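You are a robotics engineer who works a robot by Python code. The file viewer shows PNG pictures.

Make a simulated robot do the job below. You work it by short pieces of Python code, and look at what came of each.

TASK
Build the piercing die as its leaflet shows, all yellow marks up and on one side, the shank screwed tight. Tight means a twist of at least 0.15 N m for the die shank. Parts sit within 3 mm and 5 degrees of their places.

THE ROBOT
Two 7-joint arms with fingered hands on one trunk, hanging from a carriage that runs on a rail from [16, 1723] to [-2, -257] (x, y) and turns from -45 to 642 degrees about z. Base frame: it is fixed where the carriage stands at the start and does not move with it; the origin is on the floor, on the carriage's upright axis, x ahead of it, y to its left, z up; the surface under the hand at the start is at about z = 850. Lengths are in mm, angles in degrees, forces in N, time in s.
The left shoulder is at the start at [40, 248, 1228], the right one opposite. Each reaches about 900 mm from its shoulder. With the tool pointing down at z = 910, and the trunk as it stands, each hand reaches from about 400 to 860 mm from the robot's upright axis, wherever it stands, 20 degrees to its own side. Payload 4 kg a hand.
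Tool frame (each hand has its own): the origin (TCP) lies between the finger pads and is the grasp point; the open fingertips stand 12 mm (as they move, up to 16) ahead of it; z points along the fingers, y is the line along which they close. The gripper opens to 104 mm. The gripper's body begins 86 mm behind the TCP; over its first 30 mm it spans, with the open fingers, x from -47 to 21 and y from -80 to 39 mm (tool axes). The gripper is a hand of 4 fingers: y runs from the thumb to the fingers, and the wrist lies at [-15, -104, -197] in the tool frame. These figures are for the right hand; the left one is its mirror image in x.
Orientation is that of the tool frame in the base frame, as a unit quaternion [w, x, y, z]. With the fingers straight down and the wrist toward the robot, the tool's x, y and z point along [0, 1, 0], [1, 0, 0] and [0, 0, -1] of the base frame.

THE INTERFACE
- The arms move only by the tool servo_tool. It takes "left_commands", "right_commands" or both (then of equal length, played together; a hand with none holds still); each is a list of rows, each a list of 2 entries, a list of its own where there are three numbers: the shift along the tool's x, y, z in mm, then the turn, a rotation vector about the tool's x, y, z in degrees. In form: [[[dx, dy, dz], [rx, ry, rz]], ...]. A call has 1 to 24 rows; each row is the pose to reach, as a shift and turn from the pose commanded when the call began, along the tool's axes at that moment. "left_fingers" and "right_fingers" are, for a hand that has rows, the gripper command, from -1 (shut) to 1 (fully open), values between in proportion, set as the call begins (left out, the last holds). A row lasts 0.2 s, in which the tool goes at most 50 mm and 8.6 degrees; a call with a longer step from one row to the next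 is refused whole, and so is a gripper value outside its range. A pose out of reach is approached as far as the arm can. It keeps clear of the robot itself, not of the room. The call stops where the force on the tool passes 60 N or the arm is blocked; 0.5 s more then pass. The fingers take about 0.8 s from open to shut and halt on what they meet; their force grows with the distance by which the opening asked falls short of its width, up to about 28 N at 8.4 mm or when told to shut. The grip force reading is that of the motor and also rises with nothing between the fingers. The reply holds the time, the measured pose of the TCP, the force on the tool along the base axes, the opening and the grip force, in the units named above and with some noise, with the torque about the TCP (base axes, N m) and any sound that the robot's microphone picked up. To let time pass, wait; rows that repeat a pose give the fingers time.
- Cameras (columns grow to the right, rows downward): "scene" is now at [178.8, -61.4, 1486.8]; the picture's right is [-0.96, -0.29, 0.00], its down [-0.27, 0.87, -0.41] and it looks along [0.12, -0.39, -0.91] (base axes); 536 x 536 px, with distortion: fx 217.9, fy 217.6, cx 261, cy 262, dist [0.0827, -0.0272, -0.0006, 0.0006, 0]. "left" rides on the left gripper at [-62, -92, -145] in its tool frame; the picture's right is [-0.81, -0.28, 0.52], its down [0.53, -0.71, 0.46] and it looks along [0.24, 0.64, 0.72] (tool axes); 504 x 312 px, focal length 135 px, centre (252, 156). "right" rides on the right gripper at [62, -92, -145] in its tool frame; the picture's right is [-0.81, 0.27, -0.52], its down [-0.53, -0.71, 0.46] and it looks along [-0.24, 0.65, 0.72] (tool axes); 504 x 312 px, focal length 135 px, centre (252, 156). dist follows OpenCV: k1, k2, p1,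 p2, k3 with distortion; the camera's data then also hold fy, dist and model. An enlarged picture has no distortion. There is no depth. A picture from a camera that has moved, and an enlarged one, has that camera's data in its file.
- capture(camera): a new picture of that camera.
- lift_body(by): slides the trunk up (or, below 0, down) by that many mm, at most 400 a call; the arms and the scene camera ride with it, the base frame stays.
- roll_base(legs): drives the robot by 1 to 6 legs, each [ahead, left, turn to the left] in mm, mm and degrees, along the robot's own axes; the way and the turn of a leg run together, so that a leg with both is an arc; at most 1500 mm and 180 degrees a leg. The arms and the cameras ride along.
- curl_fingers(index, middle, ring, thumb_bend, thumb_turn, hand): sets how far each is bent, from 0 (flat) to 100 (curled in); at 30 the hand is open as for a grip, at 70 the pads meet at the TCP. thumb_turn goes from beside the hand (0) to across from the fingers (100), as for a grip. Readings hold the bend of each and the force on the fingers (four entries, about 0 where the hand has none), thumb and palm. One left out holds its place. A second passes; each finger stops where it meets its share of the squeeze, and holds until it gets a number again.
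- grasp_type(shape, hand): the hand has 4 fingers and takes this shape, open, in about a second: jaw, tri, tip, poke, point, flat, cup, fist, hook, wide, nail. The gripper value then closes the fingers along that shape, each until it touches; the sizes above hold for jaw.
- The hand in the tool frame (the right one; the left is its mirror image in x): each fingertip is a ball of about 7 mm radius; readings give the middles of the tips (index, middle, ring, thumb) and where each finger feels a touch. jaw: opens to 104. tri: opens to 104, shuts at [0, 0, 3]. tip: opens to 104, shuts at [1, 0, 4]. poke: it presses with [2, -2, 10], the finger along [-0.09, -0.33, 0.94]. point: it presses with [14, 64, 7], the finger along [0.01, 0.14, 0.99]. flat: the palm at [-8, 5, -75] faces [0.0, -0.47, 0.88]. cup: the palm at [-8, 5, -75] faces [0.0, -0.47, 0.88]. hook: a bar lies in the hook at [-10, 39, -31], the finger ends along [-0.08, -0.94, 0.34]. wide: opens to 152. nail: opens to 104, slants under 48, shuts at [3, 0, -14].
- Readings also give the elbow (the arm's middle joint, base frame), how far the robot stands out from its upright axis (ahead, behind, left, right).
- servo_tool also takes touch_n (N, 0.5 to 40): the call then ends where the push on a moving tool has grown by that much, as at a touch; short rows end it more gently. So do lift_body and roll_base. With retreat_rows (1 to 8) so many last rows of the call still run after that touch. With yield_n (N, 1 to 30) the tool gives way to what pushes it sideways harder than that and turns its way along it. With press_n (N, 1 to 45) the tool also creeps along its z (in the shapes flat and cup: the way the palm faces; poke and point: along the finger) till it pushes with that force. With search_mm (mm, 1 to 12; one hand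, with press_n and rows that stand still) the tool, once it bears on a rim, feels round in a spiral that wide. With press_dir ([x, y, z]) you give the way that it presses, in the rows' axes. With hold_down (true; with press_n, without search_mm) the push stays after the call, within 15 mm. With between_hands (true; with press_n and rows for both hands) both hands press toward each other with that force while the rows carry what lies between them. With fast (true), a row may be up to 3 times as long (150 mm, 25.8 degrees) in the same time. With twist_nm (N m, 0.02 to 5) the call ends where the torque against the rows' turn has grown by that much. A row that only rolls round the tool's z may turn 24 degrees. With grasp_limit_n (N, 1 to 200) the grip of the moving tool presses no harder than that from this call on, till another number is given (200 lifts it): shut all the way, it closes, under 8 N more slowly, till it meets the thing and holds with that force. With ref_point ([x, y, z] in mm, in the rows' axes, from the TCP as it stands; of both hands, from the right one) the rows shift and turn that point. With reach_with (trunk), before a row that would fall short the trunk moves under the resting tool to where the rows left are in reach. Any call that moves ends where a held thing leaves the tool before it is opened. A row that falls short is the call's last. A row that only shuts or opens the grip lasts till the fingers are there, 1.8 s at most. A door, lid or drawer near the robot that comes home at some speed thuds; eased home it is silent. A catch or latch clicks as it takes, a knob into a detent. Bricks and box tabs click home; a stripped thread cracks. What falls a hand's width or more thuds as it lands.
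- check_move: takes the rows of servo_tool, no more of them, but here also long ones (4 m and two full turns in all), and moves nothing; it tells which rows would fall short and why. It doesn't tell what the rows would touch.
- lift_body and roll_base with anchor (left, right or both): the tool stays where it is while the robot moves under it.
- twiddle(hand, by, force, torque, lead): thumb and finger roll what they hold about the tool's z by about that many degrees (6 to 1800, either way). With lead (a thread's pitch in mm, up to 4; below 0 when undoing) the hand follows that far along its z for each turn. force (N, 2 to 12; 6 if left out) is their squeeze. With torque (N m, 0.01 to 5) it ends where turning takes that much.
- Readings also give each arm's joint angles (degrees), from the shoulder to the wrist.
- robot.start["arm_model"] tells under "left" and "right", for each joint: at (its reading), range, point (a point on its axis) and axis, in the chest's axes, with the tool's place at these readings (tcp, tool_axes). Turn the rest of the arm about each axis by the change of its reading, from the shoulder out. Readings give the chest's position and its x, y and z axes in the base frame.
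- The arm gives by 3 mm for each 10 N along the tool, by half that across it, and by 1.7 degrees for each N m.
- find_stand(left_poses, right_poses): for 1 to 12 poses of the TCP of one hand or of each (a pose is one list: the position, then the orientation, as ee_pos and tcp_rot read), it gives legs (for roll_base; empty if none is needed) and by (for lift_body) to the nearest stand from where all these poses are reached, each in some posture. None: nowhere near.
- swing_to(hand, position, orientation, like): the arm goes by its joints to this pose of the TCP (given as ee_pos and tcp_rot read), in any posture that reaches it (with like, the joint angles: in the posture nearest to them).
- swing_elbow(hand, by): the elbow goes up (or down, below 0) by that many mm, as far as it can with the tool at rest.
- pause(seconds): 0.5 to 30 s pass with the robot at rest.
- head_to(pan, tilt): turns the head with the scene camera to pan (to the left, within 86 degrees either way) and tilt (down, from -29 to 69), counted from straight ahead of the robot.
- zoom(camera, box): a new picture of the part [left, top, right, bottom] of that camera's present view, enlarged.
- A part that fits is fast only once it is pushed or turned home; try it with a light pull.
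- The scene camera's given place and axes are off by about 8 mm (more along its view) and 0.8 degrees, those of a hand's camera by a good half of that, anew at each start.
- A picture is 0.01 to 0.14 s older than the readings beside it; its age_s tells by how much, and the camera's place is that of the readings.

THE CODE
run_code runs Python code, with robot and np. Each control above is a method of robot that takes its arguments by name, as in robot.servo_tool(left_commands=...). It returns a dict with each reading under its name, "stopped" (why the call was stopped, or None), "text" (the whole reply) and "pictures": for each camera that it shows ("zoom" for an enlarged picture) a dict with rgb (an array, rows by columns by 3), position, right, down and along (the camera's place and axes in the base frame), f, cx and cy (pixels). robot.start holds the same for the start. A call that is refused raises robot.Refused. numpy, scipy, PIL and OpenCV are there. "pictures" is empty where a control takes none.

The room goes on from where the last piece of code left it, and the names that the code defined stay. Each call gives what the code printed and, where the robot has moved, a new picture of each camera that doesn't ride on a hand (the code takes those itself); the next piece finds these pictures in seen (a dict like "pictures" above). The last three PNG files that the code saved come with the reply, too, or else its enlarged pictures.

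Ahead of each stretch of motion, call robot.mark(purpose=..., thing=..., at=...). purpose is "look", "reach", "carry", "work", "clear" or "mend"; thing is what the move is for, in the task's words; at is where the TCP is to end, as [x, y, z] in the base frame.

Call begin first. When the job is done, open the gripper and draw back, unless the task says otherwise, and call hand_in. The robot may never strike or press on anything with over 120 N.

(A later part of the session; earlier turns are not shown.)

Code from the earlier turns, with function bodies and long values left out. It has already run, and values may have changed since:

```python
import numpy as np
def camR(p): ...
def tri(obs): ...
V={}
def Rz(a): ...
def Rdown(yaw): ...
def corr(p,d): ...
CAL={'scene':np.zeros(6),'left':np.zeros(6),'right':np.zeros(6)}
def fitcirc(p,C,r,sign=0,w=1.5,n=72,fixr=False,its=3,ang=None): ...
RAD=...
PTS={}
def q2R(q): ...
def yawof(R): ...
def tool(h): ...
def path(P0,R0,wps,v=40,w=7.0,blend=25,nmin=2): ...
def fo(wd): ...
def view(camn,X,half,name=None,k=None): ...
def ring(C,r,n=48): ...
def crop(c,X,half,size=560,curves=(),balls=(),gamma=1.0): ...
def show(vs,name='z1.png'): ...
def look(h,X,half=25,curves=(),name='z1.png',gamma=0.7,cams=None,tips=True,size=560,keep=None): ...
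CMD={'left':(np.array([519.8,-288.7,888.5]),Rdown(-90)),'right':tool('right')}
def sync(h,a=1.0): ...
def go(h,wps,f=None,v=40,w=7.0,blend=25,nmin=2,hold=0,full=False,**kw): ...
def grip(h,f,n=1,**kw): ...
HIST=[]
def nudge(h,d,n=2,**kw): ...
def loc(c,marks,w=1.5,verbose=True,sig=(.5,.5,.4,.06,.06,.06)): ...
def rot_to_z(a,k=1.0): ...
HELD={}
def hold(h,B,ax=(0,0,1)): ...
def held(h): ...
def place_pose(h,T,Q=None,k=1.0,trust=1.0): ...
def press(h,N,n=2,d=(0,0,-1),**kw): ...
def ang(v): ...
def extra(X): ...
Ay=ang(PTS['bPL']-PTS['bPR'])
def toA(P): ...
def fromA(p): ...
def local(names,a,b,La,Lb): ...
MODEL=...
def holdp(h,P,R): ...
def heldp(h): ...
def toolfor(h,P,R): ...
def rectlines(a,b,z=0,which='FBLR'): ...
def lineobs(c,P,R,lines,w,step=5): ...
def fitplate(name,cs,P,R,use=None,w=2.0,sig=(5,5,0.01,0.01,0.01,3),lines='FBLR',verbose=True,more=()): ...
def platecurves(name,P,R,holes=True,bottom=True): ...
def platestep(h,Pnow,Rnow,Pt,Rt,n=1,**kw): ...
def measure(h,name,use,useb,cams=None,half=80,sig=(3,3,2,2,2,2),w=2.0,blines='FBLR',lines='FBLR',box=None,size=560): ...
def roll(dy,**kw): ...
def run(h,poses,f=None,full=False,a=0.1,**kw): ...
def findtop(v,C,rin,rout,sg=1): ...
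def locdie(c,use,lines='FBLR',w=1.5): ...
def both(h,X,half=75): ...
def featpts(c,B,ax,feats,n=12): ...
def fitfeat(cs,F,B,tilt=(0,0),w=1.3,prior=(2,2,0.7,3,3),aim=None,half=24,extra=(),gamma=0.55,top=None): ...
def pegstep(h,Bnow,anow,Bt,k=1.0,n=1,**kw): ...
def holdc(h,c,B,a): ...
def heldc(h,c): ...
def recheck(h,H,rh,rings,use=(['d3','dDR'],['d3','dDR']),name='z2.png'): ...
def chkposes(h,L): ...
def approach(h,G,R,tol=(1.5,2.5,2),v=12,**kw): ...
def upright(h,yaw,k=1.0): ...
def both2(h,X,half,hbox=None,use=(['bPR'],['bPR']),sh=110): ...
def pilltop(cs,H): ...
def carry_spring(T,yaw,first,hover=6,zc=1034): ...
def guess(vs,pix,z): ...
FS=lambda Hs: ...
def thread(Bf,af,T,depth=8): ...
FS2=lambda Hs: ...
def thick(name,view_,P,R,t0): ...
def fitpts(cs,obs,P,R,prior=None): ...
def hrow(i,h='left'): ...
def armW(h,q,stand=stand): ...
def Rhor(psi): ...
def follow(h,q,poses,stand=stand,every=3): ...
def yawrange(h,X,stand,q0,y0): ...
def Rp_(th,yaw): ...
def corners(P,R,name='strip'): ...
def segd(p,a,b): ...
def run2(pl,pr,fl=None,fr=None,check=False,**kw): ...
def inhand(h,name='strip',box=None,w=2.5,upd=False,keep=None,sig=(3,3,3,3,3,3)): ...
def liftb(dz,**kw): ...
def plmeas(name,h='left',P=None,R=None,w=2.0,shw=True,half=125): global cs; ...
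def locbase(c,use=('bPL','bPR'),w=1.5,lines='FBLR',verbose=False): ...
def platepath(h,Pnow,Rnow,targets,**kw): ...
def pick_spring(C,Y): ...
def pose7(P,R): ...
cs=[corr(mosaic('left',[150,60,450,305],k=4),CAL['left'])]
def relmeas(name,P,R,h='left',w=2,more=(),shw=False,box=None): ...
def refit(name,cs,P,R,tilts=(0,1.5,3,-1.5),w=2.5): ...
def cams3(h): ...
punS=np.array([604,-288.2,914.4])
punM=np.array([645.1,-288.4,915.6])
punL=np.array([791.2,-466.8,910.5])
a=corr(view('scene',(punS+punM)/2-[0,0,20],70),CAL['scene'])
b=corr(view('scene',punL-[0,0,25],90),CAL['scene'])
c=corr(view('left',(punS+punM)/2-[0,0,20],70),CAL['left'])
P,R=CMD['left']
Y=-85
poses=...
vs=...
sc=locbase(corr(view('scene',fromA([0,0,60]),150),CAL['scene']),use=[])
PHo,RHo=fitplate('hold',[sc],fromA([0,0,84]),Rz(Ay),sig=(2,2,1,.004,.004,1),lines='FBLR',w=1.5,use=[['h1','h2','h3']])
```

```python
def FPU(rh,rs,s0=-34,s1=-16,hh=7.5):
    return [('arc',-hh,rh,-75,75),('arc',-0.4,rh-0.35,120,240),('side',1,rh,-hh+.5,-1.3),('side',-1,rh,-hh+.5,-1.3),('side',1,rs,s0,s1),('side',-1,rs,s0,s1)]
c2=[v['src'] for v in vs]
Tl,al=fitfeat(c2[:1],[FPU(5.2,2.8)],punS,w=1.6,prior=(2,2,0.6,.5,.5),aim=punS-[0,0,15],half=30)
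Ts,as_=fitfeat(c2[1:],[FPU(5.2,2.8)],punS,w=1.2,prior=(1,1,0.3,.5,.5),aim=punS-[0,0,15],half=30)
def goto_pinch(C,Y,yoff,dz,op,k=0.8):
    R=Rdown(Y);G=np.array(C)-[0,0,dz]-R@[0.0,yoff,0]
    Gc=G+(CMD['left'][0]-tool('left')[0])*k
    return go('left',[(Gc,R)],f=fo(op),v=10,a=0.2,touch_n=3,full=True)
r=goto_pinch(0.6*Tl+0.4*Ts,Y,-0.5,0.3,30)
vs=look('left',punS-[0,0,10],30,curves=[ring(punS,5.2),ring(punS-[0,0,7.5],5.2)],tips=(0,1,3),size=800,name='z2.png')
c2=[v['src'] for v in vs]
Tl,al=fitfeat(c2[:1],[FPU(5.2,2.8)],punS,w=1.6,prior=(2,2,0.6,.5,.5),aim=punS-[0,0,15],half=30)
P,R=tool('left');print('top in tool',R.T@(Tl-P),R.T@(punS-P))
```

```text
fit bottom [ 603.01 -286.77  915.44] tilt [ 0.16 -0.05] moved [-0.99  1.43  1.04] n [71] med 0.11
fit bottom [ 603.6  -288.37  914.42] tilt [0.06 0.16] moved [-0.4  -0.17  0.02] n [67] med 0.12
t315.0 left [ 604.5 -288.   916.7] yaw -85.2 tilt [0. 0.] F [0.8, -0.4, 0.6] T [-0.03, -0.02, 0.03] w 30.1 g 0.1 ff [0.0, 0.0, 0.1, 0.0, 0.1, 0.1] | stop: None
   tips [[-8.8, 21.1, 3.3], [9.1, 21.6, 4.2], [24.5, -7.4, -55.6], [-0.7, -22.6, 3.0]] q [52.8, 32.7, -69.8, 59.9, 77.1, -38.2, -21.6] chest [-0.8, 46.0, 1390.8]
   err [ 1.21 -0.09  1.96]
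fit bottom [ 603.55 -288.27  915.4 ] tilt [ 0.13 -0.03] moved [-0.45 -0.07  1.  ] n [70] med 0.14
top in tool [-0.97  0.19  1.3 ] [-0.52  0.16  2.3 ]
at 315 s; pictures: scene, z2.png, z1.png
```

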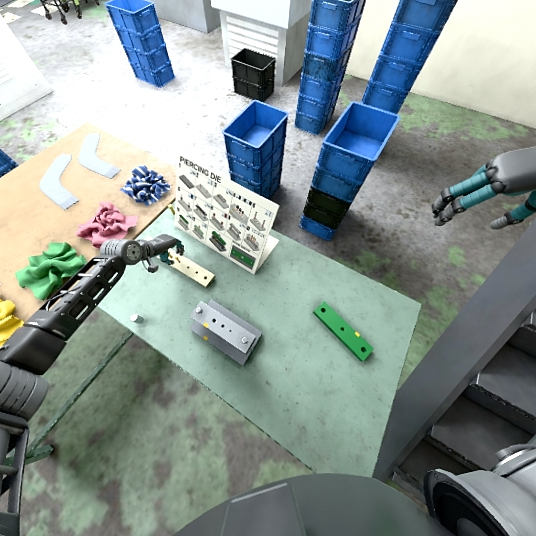

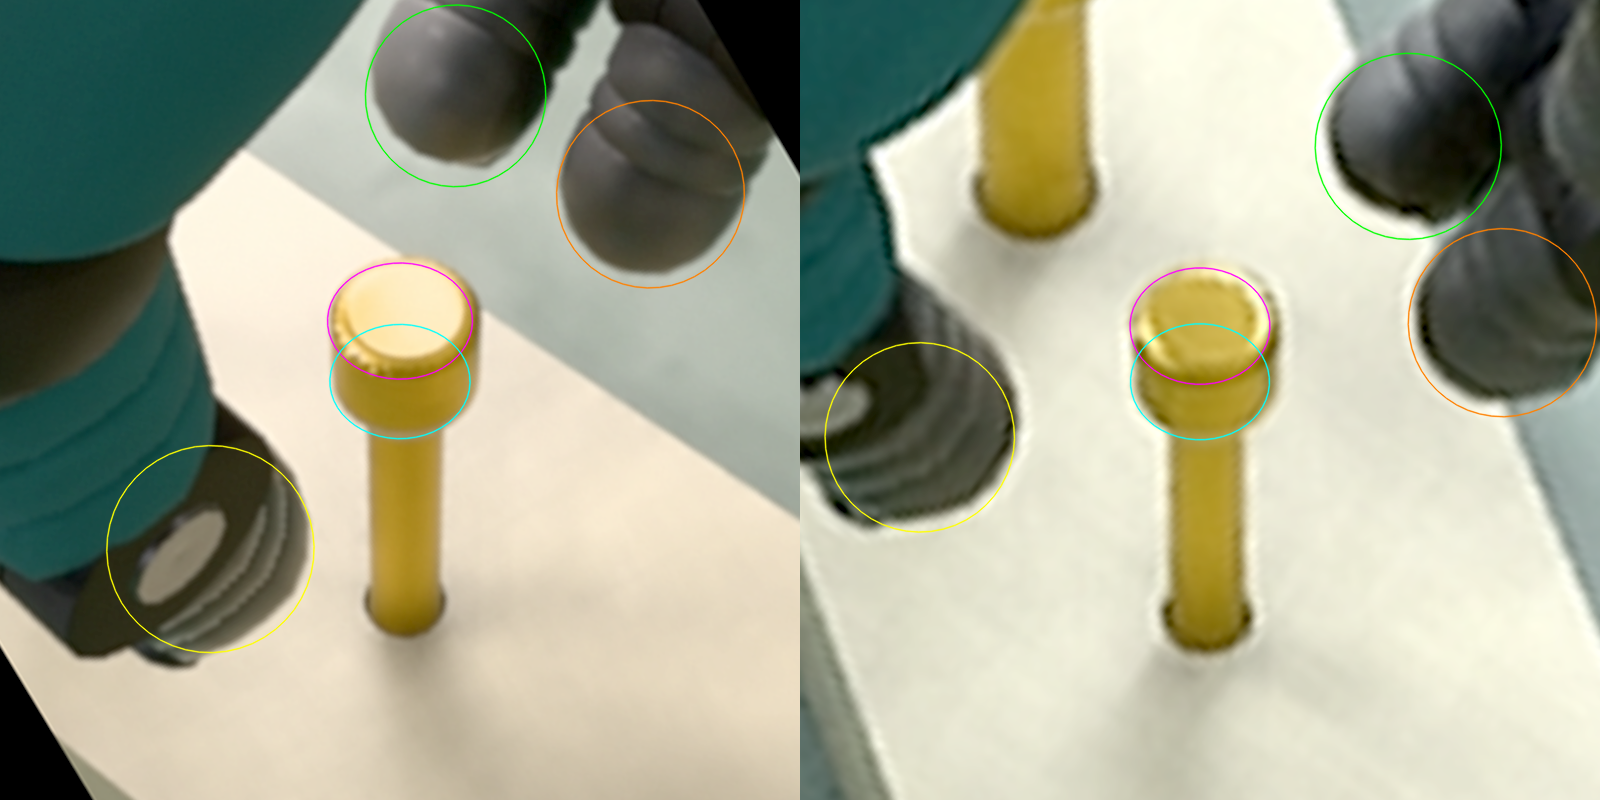

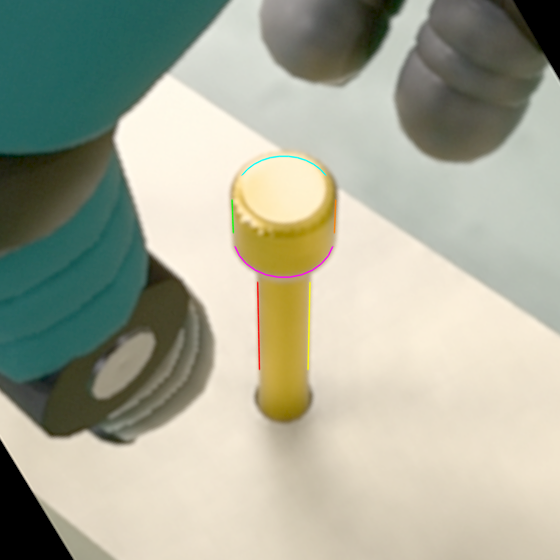

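```python
r=nudge('left',[-0.8,0,-2.2],n=1,touch_n=3)
vs=look('left',punS-[0,0,10],30,curves=[ring(punS,5.2),ring(punS-[0,0,7.5],5.2)],tips=(0,1,3),size=800,name='z2.png')
c2=[v['src'] for v in vs]
Tl,al=fitfeat(c2[:1],[FPU(5.2,2.8)],punS,w=1.6,prior=(2,2,0.6,.5,.5),aim=punS-[0,0,15],half=30)
P,R=tool('left');e=R.T@(Tl-P);print('top in tool',e,R.T@(punS-P))
if abs(e[0])<1.3 and -1.8<e[2]<0.8:
    r=grip('left',-1,grasp_limit_n=7)
    vs=look('left',punS-[0,0,10],30,curves=[ring(punS,5.2),ring(punS-[0,0,7.5],5.2)],tips=(0,1,3),size=800,name='z2.png')
```

```text
t315.6 left [ 603.6 -288.3  912.9] yaw -85.2 tilt [0. 0.] F [-0.4, -0.1, 0.9] T [0.0, 0.0, -0.03] w 29.8 g 0.1 ff [0.1, 0.1, 0.0, 0.0, 0.0, 0.0] | stop: None
   err [ 0.87 -0.37 -0.03]
fit bottom [ 602.18 -287.79  915.14] tilt [ 0.11 -0.01] moved [-1.82  0.41  0.74] n [67] med 0.12
top in tool [-1.37 -0.63 -2.24] [ 0.41 -0.07 -1.5 ]
at 316 s; pictures: scene, z2.png, z1.png
```

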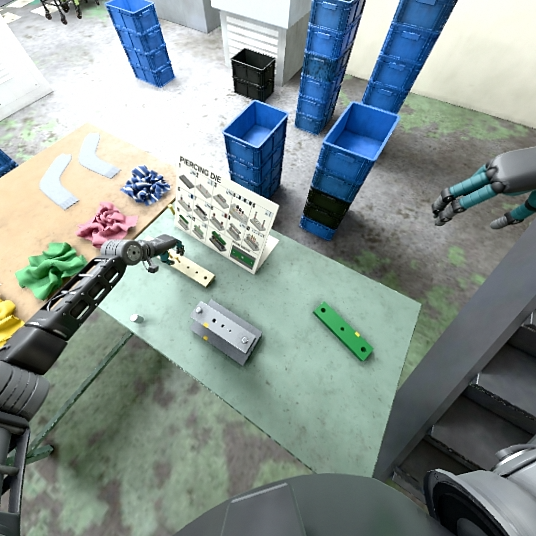

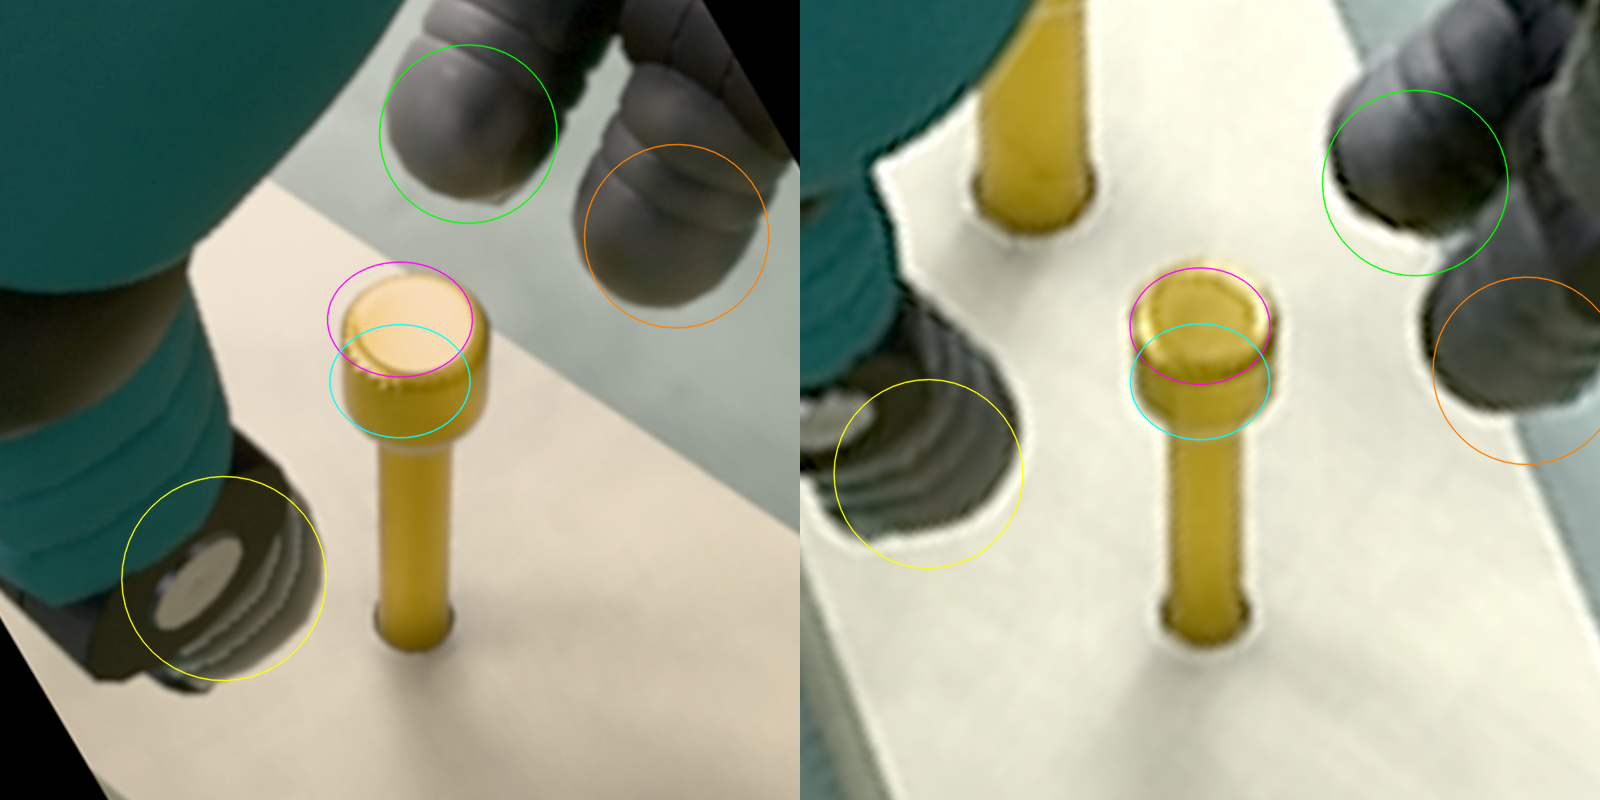

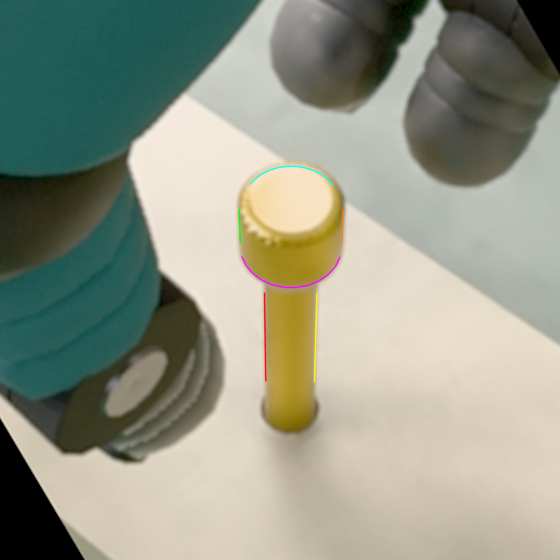

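```python
r=grip('left',-1,grasp_limit_n=7)
vs=look('left',punS-[0,0,10],30,curves=[ring(punS,5.2),ring(punS-[0,0,7.5],5.2)],tips=(0,1,3),size=800,name='z2.png')
```

```text
t317.6 left [ 603.7 -288.3  913. ] yaw -85.2 tilt [0. 0.] F [0.5, -0.5, 0.4] T [0.0, 0.02, -0.01] w 3.7 g 6.9 ff [3.3, 4.4, 0.0, 0.0, 4.7, 0.0] | stop: None
   > left_touch: [[-2.4, 2.3, 3.6], [5.7, 3.8, 2.9], -, [1.1, -4.8, 2.2]]
   tips [[-8.4, 2.4, 3.7], [8.7, 6.9, 3.7], [24.7, -7.1, -60.6], [0.0, -10.8, 2.5]] q [52.6, 32.5, -69.7, 59.6, 77.2, -38.0, -21.9] chest [-0.8, 46.0, 1390.8]
   err [ 0.97 -0.37  0.07]
at 318 s; pictures: scene, z2.png
```

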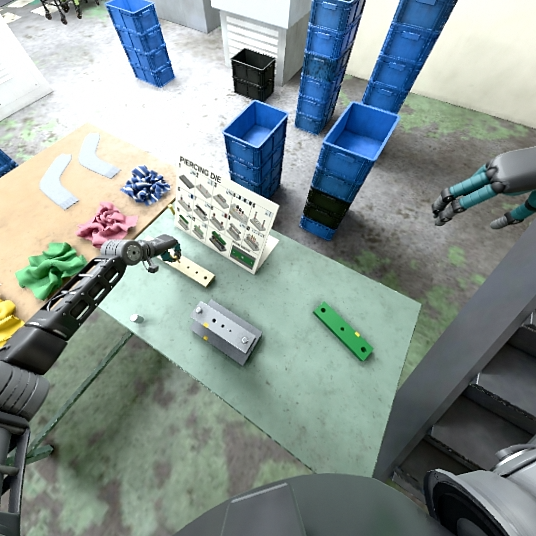

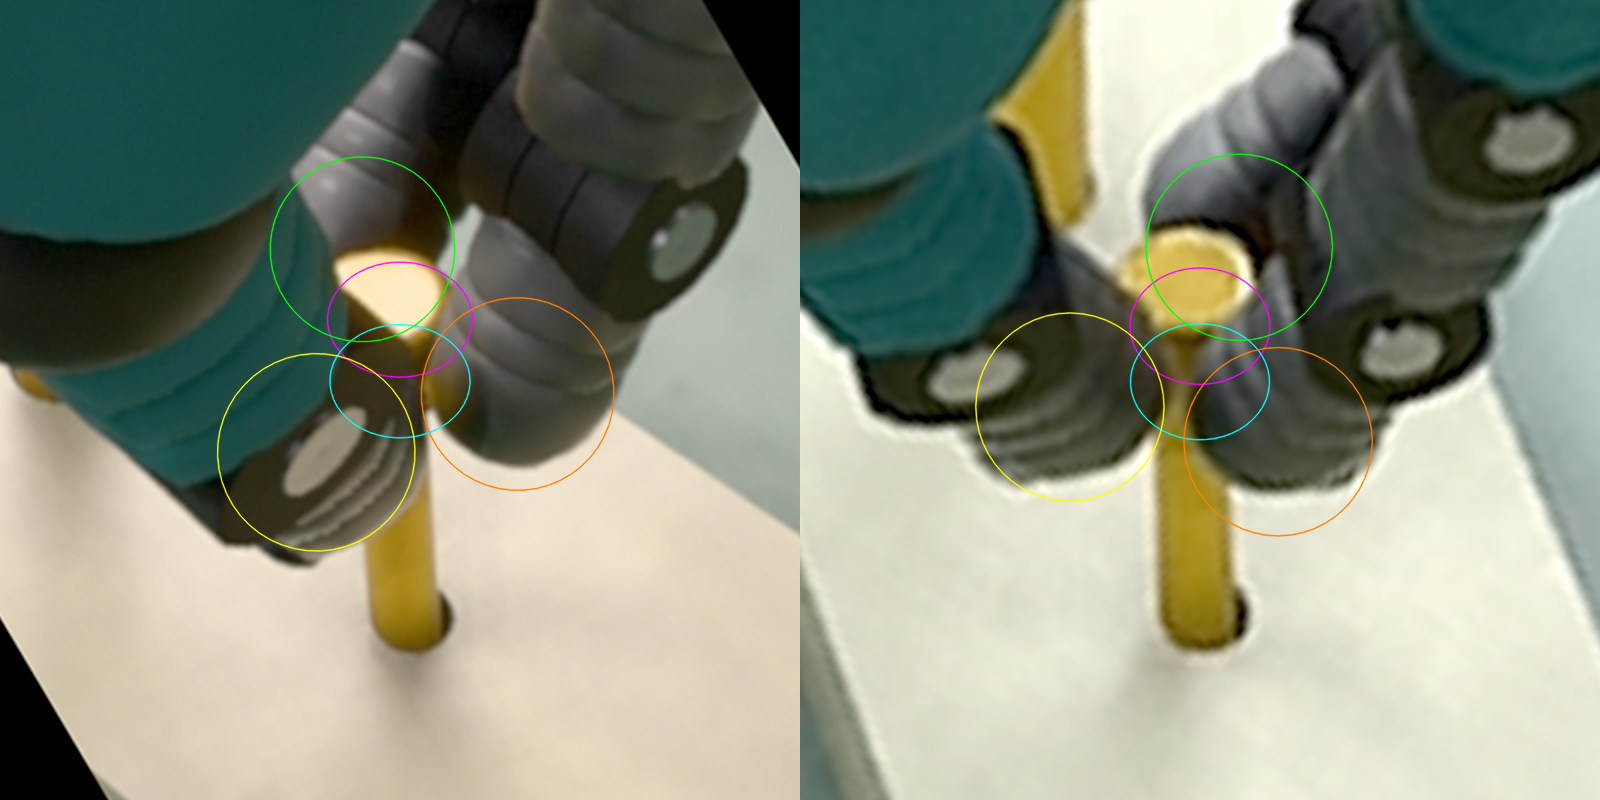

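```python
P,R=CMD['left'];HOLE={k:PHo+RHo@MODEL['hold'][k] for k in ('h1','h2','h3')};print(HOLE)
robot.mark(purpose='carry',thing='small punch into the small hole of the holder',at=[float(v) for v in HOLE['h3']+[0,0,12]])
r=run('left',[(P+[0,0,z],R) for z in (3,8,14,22,32,42)],full=True,a=0)
Pt,Rt=tool('left');guessT=Pt+Rt@[1,-1,-3]
vs=look('left',guessT-[0,0,25],42,tips=(0,1,3),size=800,name='z2.png')
```

```text
{'h1': array([ 329.51, -169.28,  961.05]), 'h2': array([ 296.51, -169.12,  961.05]), 'h3': array([ 268.51, -168.99,  961.05])}
t319.3 left [ 605.3 -288.1  956.1] yaw -85.2 tilt [0. 0.] F [1.6, -0.5, -0.3] T [-0.03, 0.0, 0.01] w 3.2 g 7.1 ff [3.3, 5.1, 0.1, 0.1, 5.5, 0.1] | stop: None
   > left_touch: [[-3.2, 2.0, 3.6], [5.7, 4.0, 2.3], -, [1.2, -4.9, 1.8]]
   tips [[-9.4, 2.2, 4.2], [8.7, 6.9, 3.7], [24.6, -4.8, -66.2], [0.0, -10.8, 2.5]] q [54.7, 36.0, -69.1, 66.3, 75.0, -41.8, -16.7] chest [-0.8, 46.0, 1390.8]
   err [ 2.57 -0.17  1.17]
at 319 s; pictures: scene, z2.png
```

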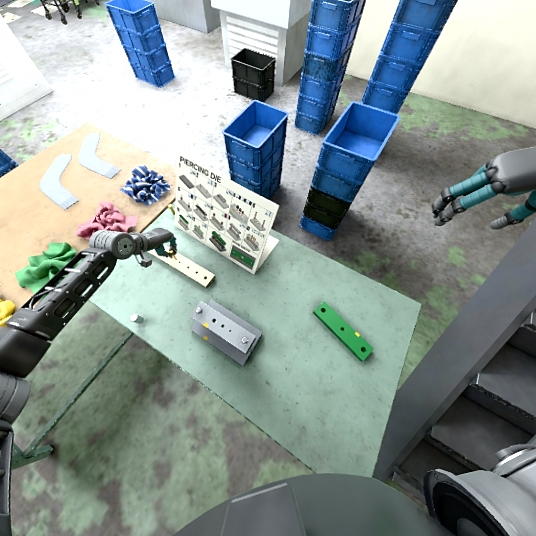

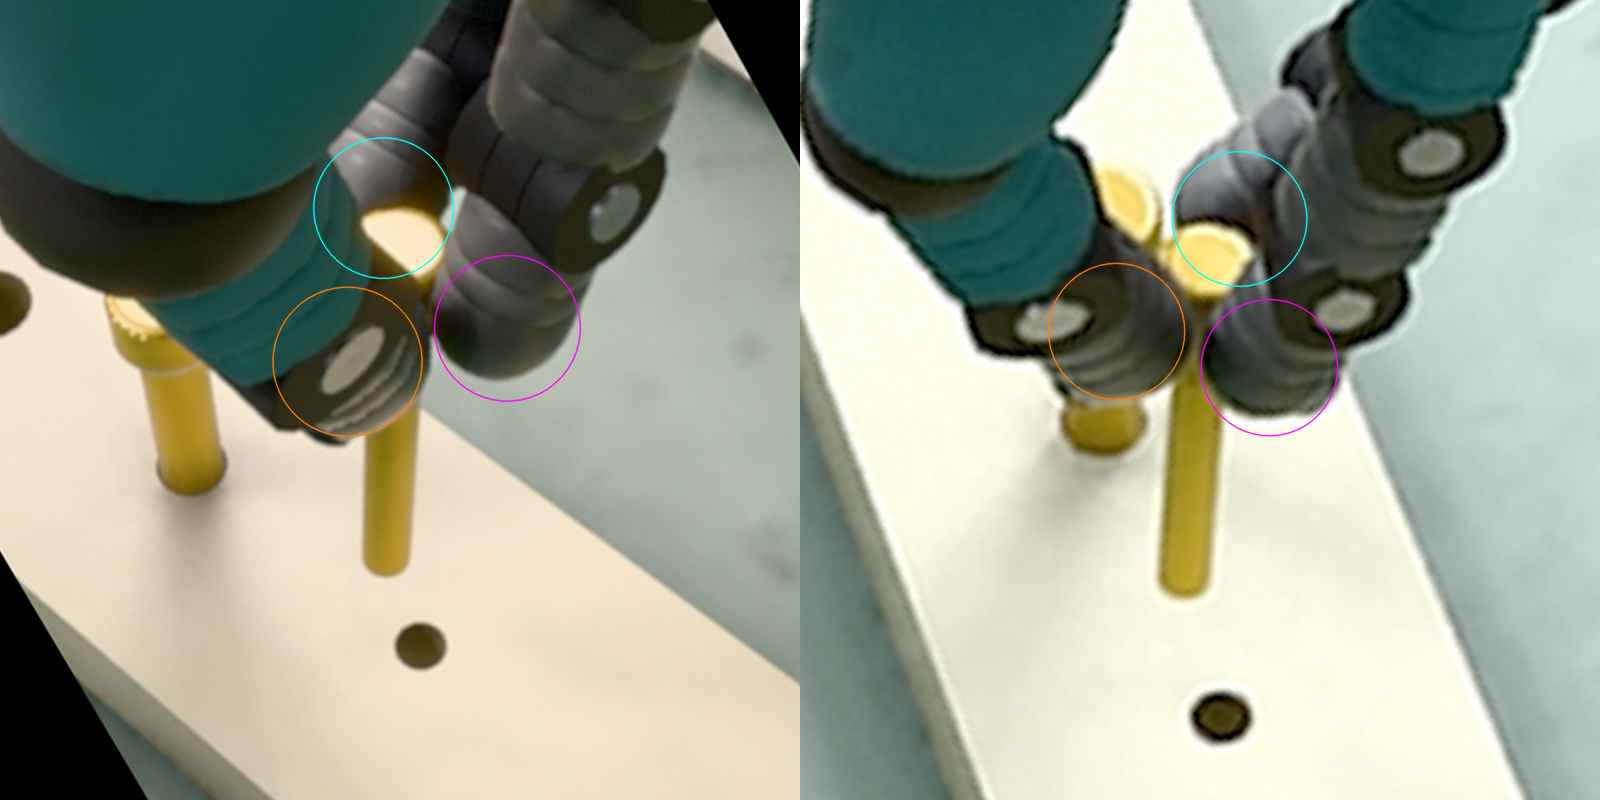

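```python
Xt_,res=tri([(vs[0],403,240),(vs[1],410,255)]);Xb_,res2=tri([(vs[0],386,556),(vs[1],384,578)]);print(Xt_,res,Xb_,res2,np.linalg.norm(Xt_-Xb_))
a0=(Xt_-Xb_)/np.linalg.norm(Xt_-Xb_);print(np.degrees(a0[:2]/a0[2]))
c2=[v['src'] for v in vs]
def FT(rs,s1=24,s0=1.5,top=None): return [('arc',0.6,rs-0.1,-70,70),('side',1,rs,s0,s1),('side',-1,rs,s0,s1)]+([top] if top else [])
Bf,af=fitfeat(c2,[FT(2.75,26),FT(2.75,32)],Xb_,tilt=np.degrees(a0[:2]/a0[2]),w=1.0,prior=(2,2,1.5,3,3),aim=Xb_+[0,0,25],half=38)
hold('left',Bf,af);print(HELD['left'],'tilt in tool',np.degrees(HELD['left'][1][:2]))
```

```text
[ 606.91 -288.36  959.05] [0.17, 0.17] [ 607.39 -285.78  899.56] [0.36, 0.36] 59.55570316312172
[-0.47 -2.48]
fit bottom [ 607.26 -285.65  898.82] tilt [-0.28 -2.15] moved [-0.13  0.13 -0.74] n [36, 36] med 0.13
(array([ 2.16, -2.27, 57.28]), array([-0.01,  0.04, -1.  ])) tilt in tool [-0.46  2.12]
at 319 s; pictures: z1.png
```

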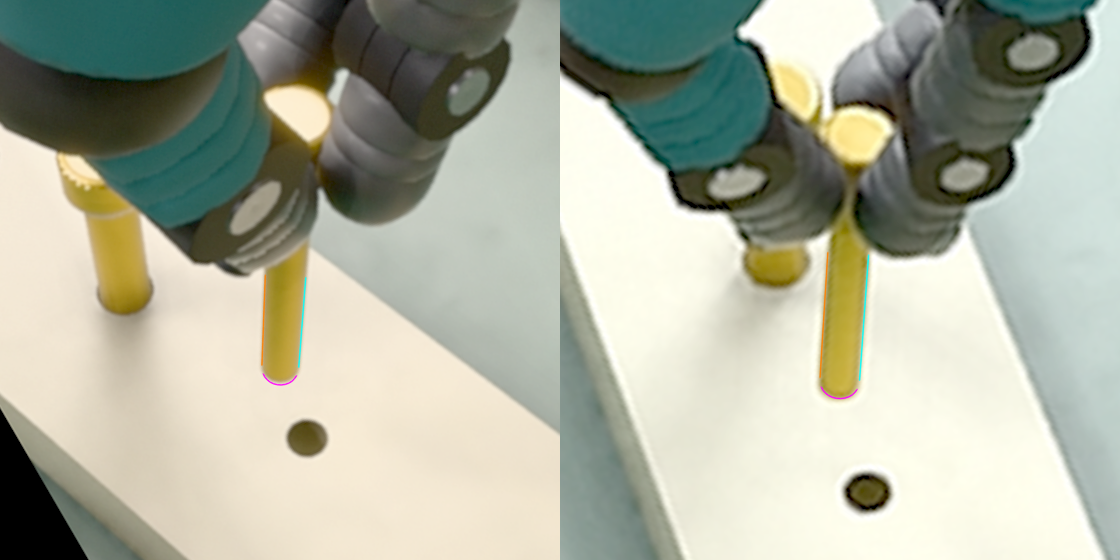

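```python
def lochold(c,use,lines='FBLR',w=1.6,verbose=False):
    P,R=fitplate('hold',[c],PHo,RHo,use=[use],w=w,sig=(1.5,1.5,.6,.004,.004,.3),lines=lines,verbose=verbose)
    Q=RHo@R.T;q=dict(c);q['position']=PHo+Q@(c['position']-P);q['right'],q['down'],q['along']=(Q@camR(c)).T;q['dloc']=P-PHo;return q
def carry_punch(H,yaw,first,hover=6):
    R=upright('left',yaw);G=H-R@HELD['left'][0]
    off=(CMD['left'][0]-tool('left')[0])*0.5
    go('left',first+[([G[0]+60,G[1]-10,G[2]+45],R),(G+[8,0,38],None),(G+off+[0,0,hover],None)],v=42,w=7,blend=14,full=True,a=0.0)
P,R=CMD['left']
carry_punch(HOLE['h3'],-95,[(P+[-25,8,50],None),([470,-215,1062],None)])
B,a=held('left');print(B-HOLE['h3'])
raw=[corr(view(k,fromA([0,0,90]),125),CAL[k]) for k in ('left','right','scene')]
show([crop(c,HOLE['h3']+[10,0,15],70,size=600,curves=platecurves('hold',PHo,RHo)+[ring(B,2.8)],gamma=0.7) for c in raw])
```

```text
t322.2 left [ 267.2 -170.1 1025.6] yaw -95.3 tilt [-1.02 -2.25] F [0.4, 0.0, -0.1] T [-0.01, -0.01, -0.02] w 2.1 g 6.7 ff [3.2, 5.6, 0.0, 0.0, 5.4, 0.0] | stop: None
   > left_touch: [[-3.4, 3.0, 4.1], [6.1, 4.7, 2.8], -, [0.0, -4.1, 2.9]]
   tips [[-8.1, 2.0, 4.1], [8.7, 6.9, 3.7], [24.6, -4.8, -66.2], [0.4, -11.3, 2.3]] q [41.5, 51.1, -77.6, 135.2, 29.0, -58.4, 36.9] chest [-0.8, 46.0, 1390.5]
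   err [ 1.68 -1.19  1.79]
[ 0.03 -1.3   7.19]
at 322 s; pictures: scene, z1.png
```

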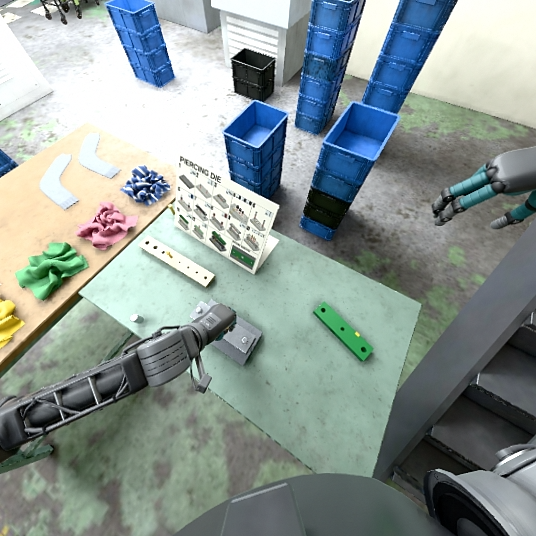

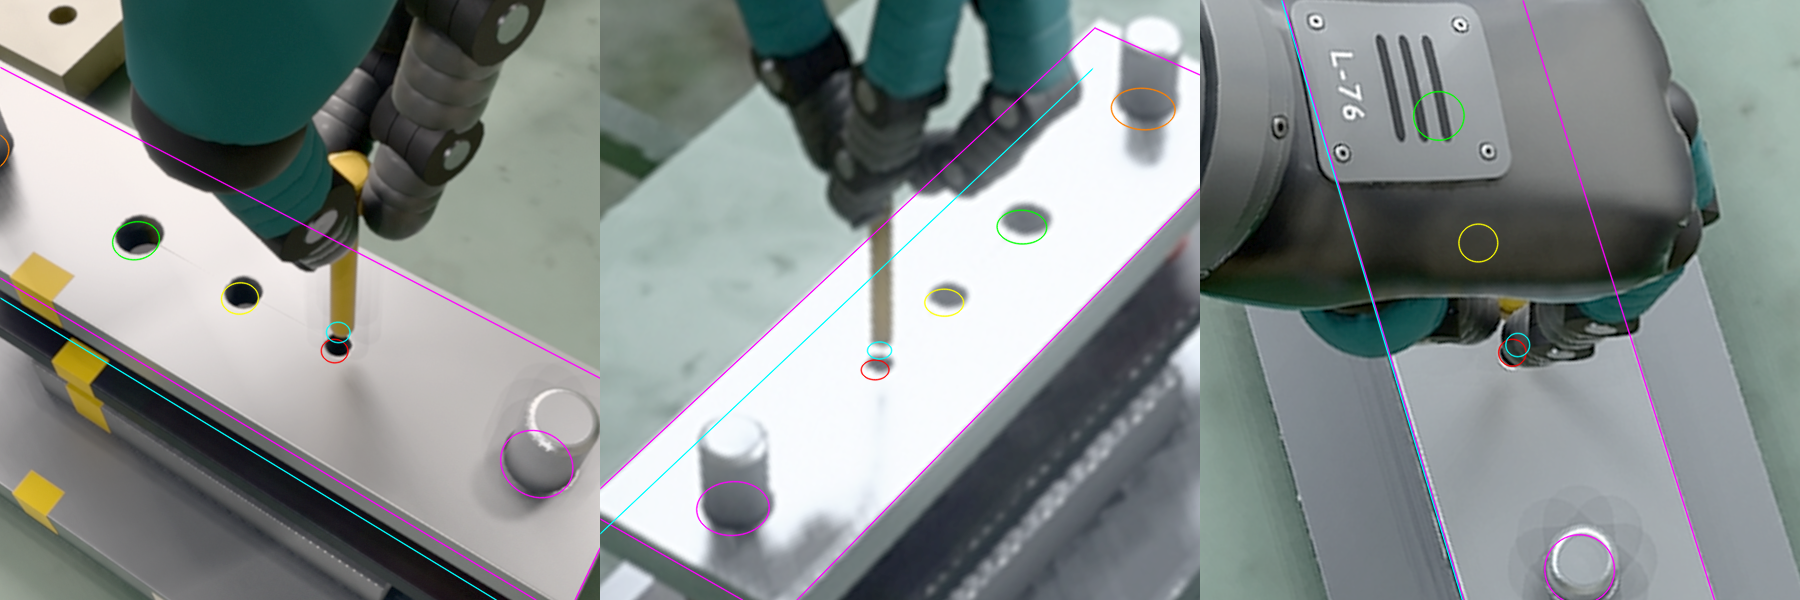

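```python
def lochole(c,use,w=2.4):
    D=[]
    for k in use:
        C,r_,e=fitcirc(c,HOLE[k],RAD[k][0],1,w=w);C,r_,e=fitcirc(c,C,r_,1,w=0.8);D.append(C-HOLE[k]);print('   ',c['cam'],k,(C-HOLE[k])[:2],'r %.2f e %.2f'%(r_,e))
    q=dict(c);q['position']=c['position']-np.mean(D,0);return q
def punchmeas(H,rs,use,h='left',s1=(22,32),B0=None,w=1.3,half=30):
    global cs
    raw=[corr(view(k,H+[12,0,15],62),CAL[k]) for k in ('left','right')]
    cs=[lochole(c,use) for c in raw]
    B,a=held(h) if B0 is None else B0
    Bf,af=fitfeat(cs,[FT(rs,s1[0]),FT(rs,s1[1])],B,tilt=np.degrees(a[:2]/a[2]),w=w,prior=(2,2,1.5,2,2),aim=H+[0,0,14],half=half,extra=[ring(H,RAD[[k for k in HOLE if HOLE[k] is H][0]][0])])
    print('tip - hole',Bf-H);hold(h,Bf,af);return Bf,af
Bf,af=punchmeas(HOLE['h3'],2.75,['h1','h2'])
```

```text
left h1 [ 0.32 -1.97] r 6.31 e 0.05
    left h2 [ 0.22 -1.92] r 4.78 e 0.05
    right h1 [2.97 0.59] r 5.78 e 0.15
    right h2 [2.73 0.5 ] r 4.32 e 0.12
fit bottom [ 268.03 -169.49  968.73] tilt [1.11 0.13] moved [-0.51  0.8   0.49] n [36, 32] med 0.16
tip - hole [-0.48 -0.5   7.68]
at 322 s; pictures: z1.png
```

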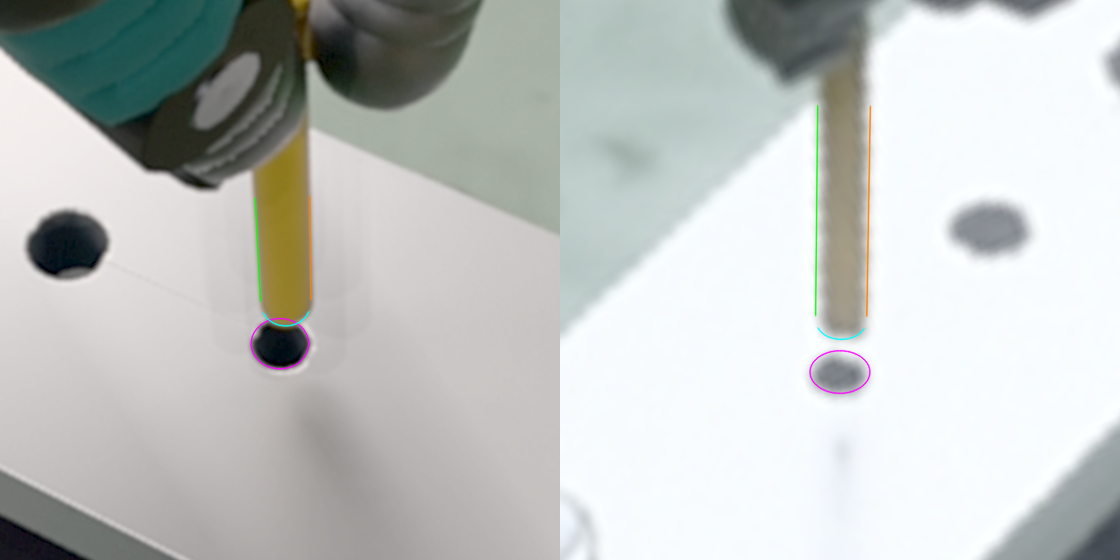

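```python
def punchmeas(k,rs,use,h='left',s1=(22,32),B0=None,w=1.3,half=26,fresh=True):
    global cs
    H=HOLE[k]
    if fresh:
        raw=[corr(view(n,H+[12,0,15],62),CAL[n]) for n in ('left','right')]
        cs=[lochole(c,use) for c in raw]
    B,a=held(h) if B0 is None else B0
    Bf,af=fitfeat(cs,[FT(rs,s1[0]),FT(rs-0.45,s1[1])],B,tilt=np.degrees(a[:2]/a[2]),w=w,prior=(2,2,1.5,2,2),aim=H+[0,0,12],half=half,extra=[ring(H,RAD[k][0])])
    print('tip - hole',Bf-H);hold(h,Bf,af);return Bf,af
Bf,af=punchmeas('h3',2.75,['h1','h2'],fresh=False)
r=pegstep('left',Bf,af,HOLE['h3']+[0,0,2.2],k=0.9,touch_n=1.5)
Bf,af=punchmeas('h3',2.75,['h1','h2'],w=1.6)
```

```text
fit bottom [ 268.07 -169.59  968.43] tilt [1.11 0.19] moved [ 0.04 -0.11 -0.3 ] n [36, 34] med 0.14
tip - hole [-0.44 -0.61  7.38]
t323.0 left [ 267.4 -168.2 1019.1] yaw -95.2 tilt [ 0.14 -1.96] F [-0.2, 0.2, 0.1] T [0.02, -0.03, 0.04] w 2.1 g 7.0 ff [3.2, 5.5, 0.0, 0.0, 5.5, 0.0] | stop: None
   err [2.44 0.27 0.49]
    left h1 [-0.28 -0.1 ] r 6.28 e 0.05
    left h2 [-0.18 -0.11] r 4.74 e 0.10
    right h1 [2.79 0.45] r 5.82 e 0.18
    right h2 [2.59 0.33] r 4.31 e 0.11
fit bottom [ 269.32 -168.57  960.41] tilt [0.29 0.54] moved [-0.1  -1.18 -1.56] n [29, 22] med 0.12
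tip - hole [ 0.81  0.41 -0.65]
at 323 s; pictures: scene, z1.png
```

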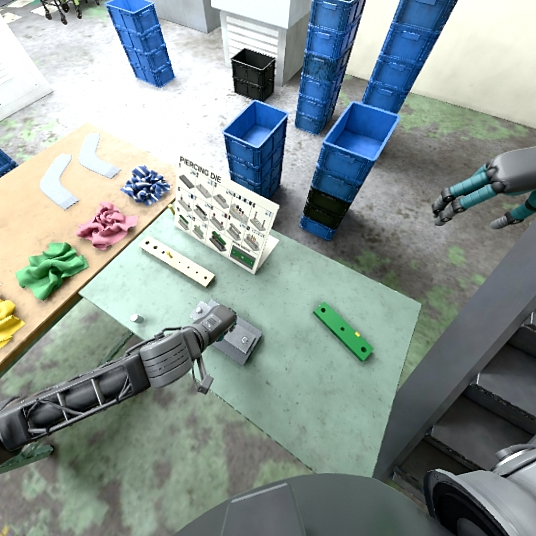

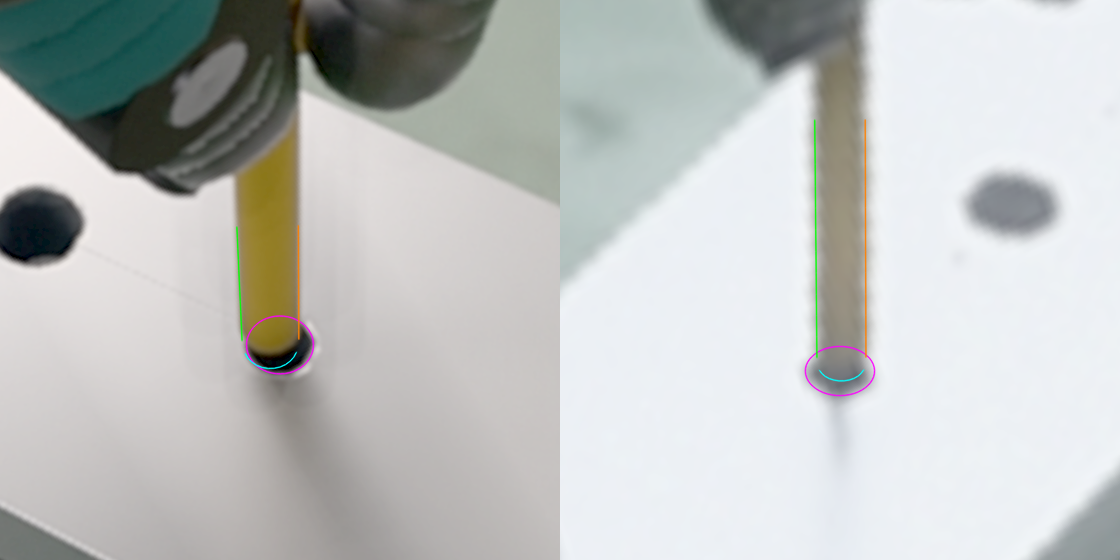

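```python
hold('left',np.r_[Bf[:2],962.2],af)
P,R=CMD['left']
r=run('left',[(P+[-0.8,-0.4,-0.2],R),(P+[-0.8,-0.4,-2.5],R),(P+[-0.8,-0.4,-6],R)],touch_n=1.5,a=0,full=True)
def punchside(k,rs,use,h='left',s=((12,30),(14,38)),half=30,w=1.5):
    """fit axis from the shaft sides above the plate; returns the point at plate level"""
    global cs
    H=HOLE[k];raw=[corr(view(n,H+[12,0,15],62),CAL[n]) for n in ('left','right')]
    cs=[lochole(c,use) for c in raw];B,a=held(h);dep=H[2]-B[2];X=B+a*dep/a[2]
    F=[[('side',sg,r_,2.5,max(5,e-dep)) for sg in (1,-1)] for r_,(_,e) in zip((rs,rs-0.45),s)]
    Xf,af=fitfeat(cs,F,X,tilt=np.degrees(a[:2]/a[2]),w=w,prior=(2,2,0.01,2,2),aim=H+[0,0,14],half=half,extra=[ring(H,RAD[k][0])])
    print('depth %.1f'%dep,'at plate',Xf-H);return Xf,af
Xf,af=punchside('h3',2.75,['h1','h2'],s=((0,24),(0,33)))
```

```text
t324.0 left [ 265.4 -169.6 1014.1] yaw -95.2 tilt [ 0.03 -1.95] F [-0.5, -0.8, 0.0] T [-0.06, 0.03, -0.02] w 2.5 g 4.7 ff [2.4, 4.9, 0.0, 0.1, 3.9, 0.1] | stop: None
   > left_touch: [[-3.0, 2.2, 3.1], [5.3, 5.3, 3.8], -, [0.8, -5.1, 2.0]]
   tips [[-9.0, 3.3, 4.1], [9.5, 7.9, 3.4], [24.6, -4.7, -65.7], [0.2, -11.4, 1.0]] q [40.5, 50.3, -78.4, 134.4, 26.5, -58.7, 37.0] chest [-0.8, 46.0, 1390.5]
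   err [ 1.24 -0.73  1.49]
    left h1 [-1.23 -0.37] r 6.26 e 0.05
    left h2 [-1.01 -0.39] r 4.75 e 0.05
    right h1 [2.68 0.47] r 5.70 e 0.15
    right h2 [2.45 0.31] r 4.27 e 0.12
fit bottom [ 268.03 -168.43  961.05] tilt [ 0.18 -0.37] moved [0.8 1.5 0. ] n [23, 23] med 0.10
depth 3.9 at plate [-0.48  0.56  0.  ]
at 324 s; pictures: scene, z1.png
```

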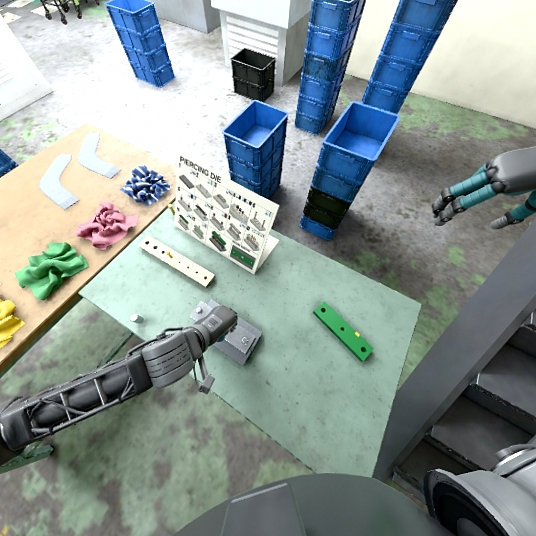

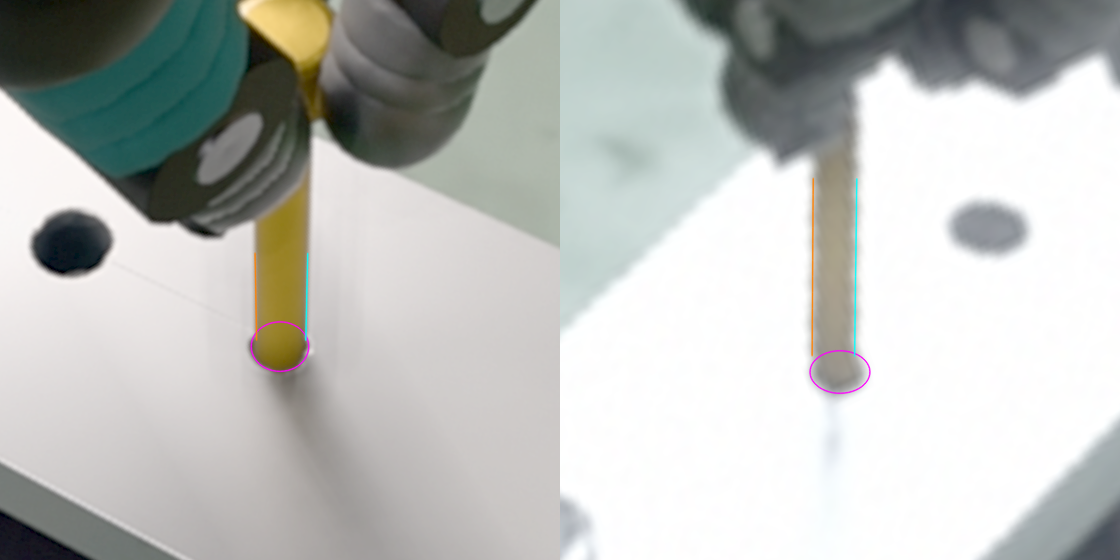

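```python
P,R=CMD['left'];dz=tool('left')[0][2]-(961.05+13.2);n=int(np.ceil(dz/4.5))
r=run('left',[(P+[0.4*min(1,(i+1)/2),-0.4*min(1,(i+1)/2),-dz*(i+1)/n],R) for i in range(n)],touch_n=2,a=0,full=True)
H=HOLE['h3']
show([crop(corr(view(n_,H+[0,0,8],35),CAL[n_]),H+[0,0,8],28,size=700,curves=[ring(H,5.2),ring(H+[0,0,7.5],5.2)],gamma=0.8) for n_ in ('left','right')])
```

```text
t326.4 left [ 267.1 -169.1  974.6] yaw -95.2 tilt [ 0.14 -1.96] F [0.4, 1.4, -0.5] T [0.02, 0.01, -0.01] w 1.4 g 6.0 ff [2.2, 4.4, 0.0, 0.0, 5.0, 0.0] | stop: None
   > left_touch: [[-3.9, 2.3, 3.3], [4.6, 4.6, 2.8], -, [1.2, -5.6, 2.4]]
   tips [[-8.4, 2.3, 3.5], [8.4, 7.4, 4.1], [24.6, -4.7, -65.7], [0.0, -11.2, 3.2]] q [37.1, 49.3, -80.0, 129.5, 22.1, -54.2, 36.6] chest [-0.8, 46.1, 1390.5]
   err [2.54 0.17 1.84]
at 326 s; pictures: scene, z1.png
```

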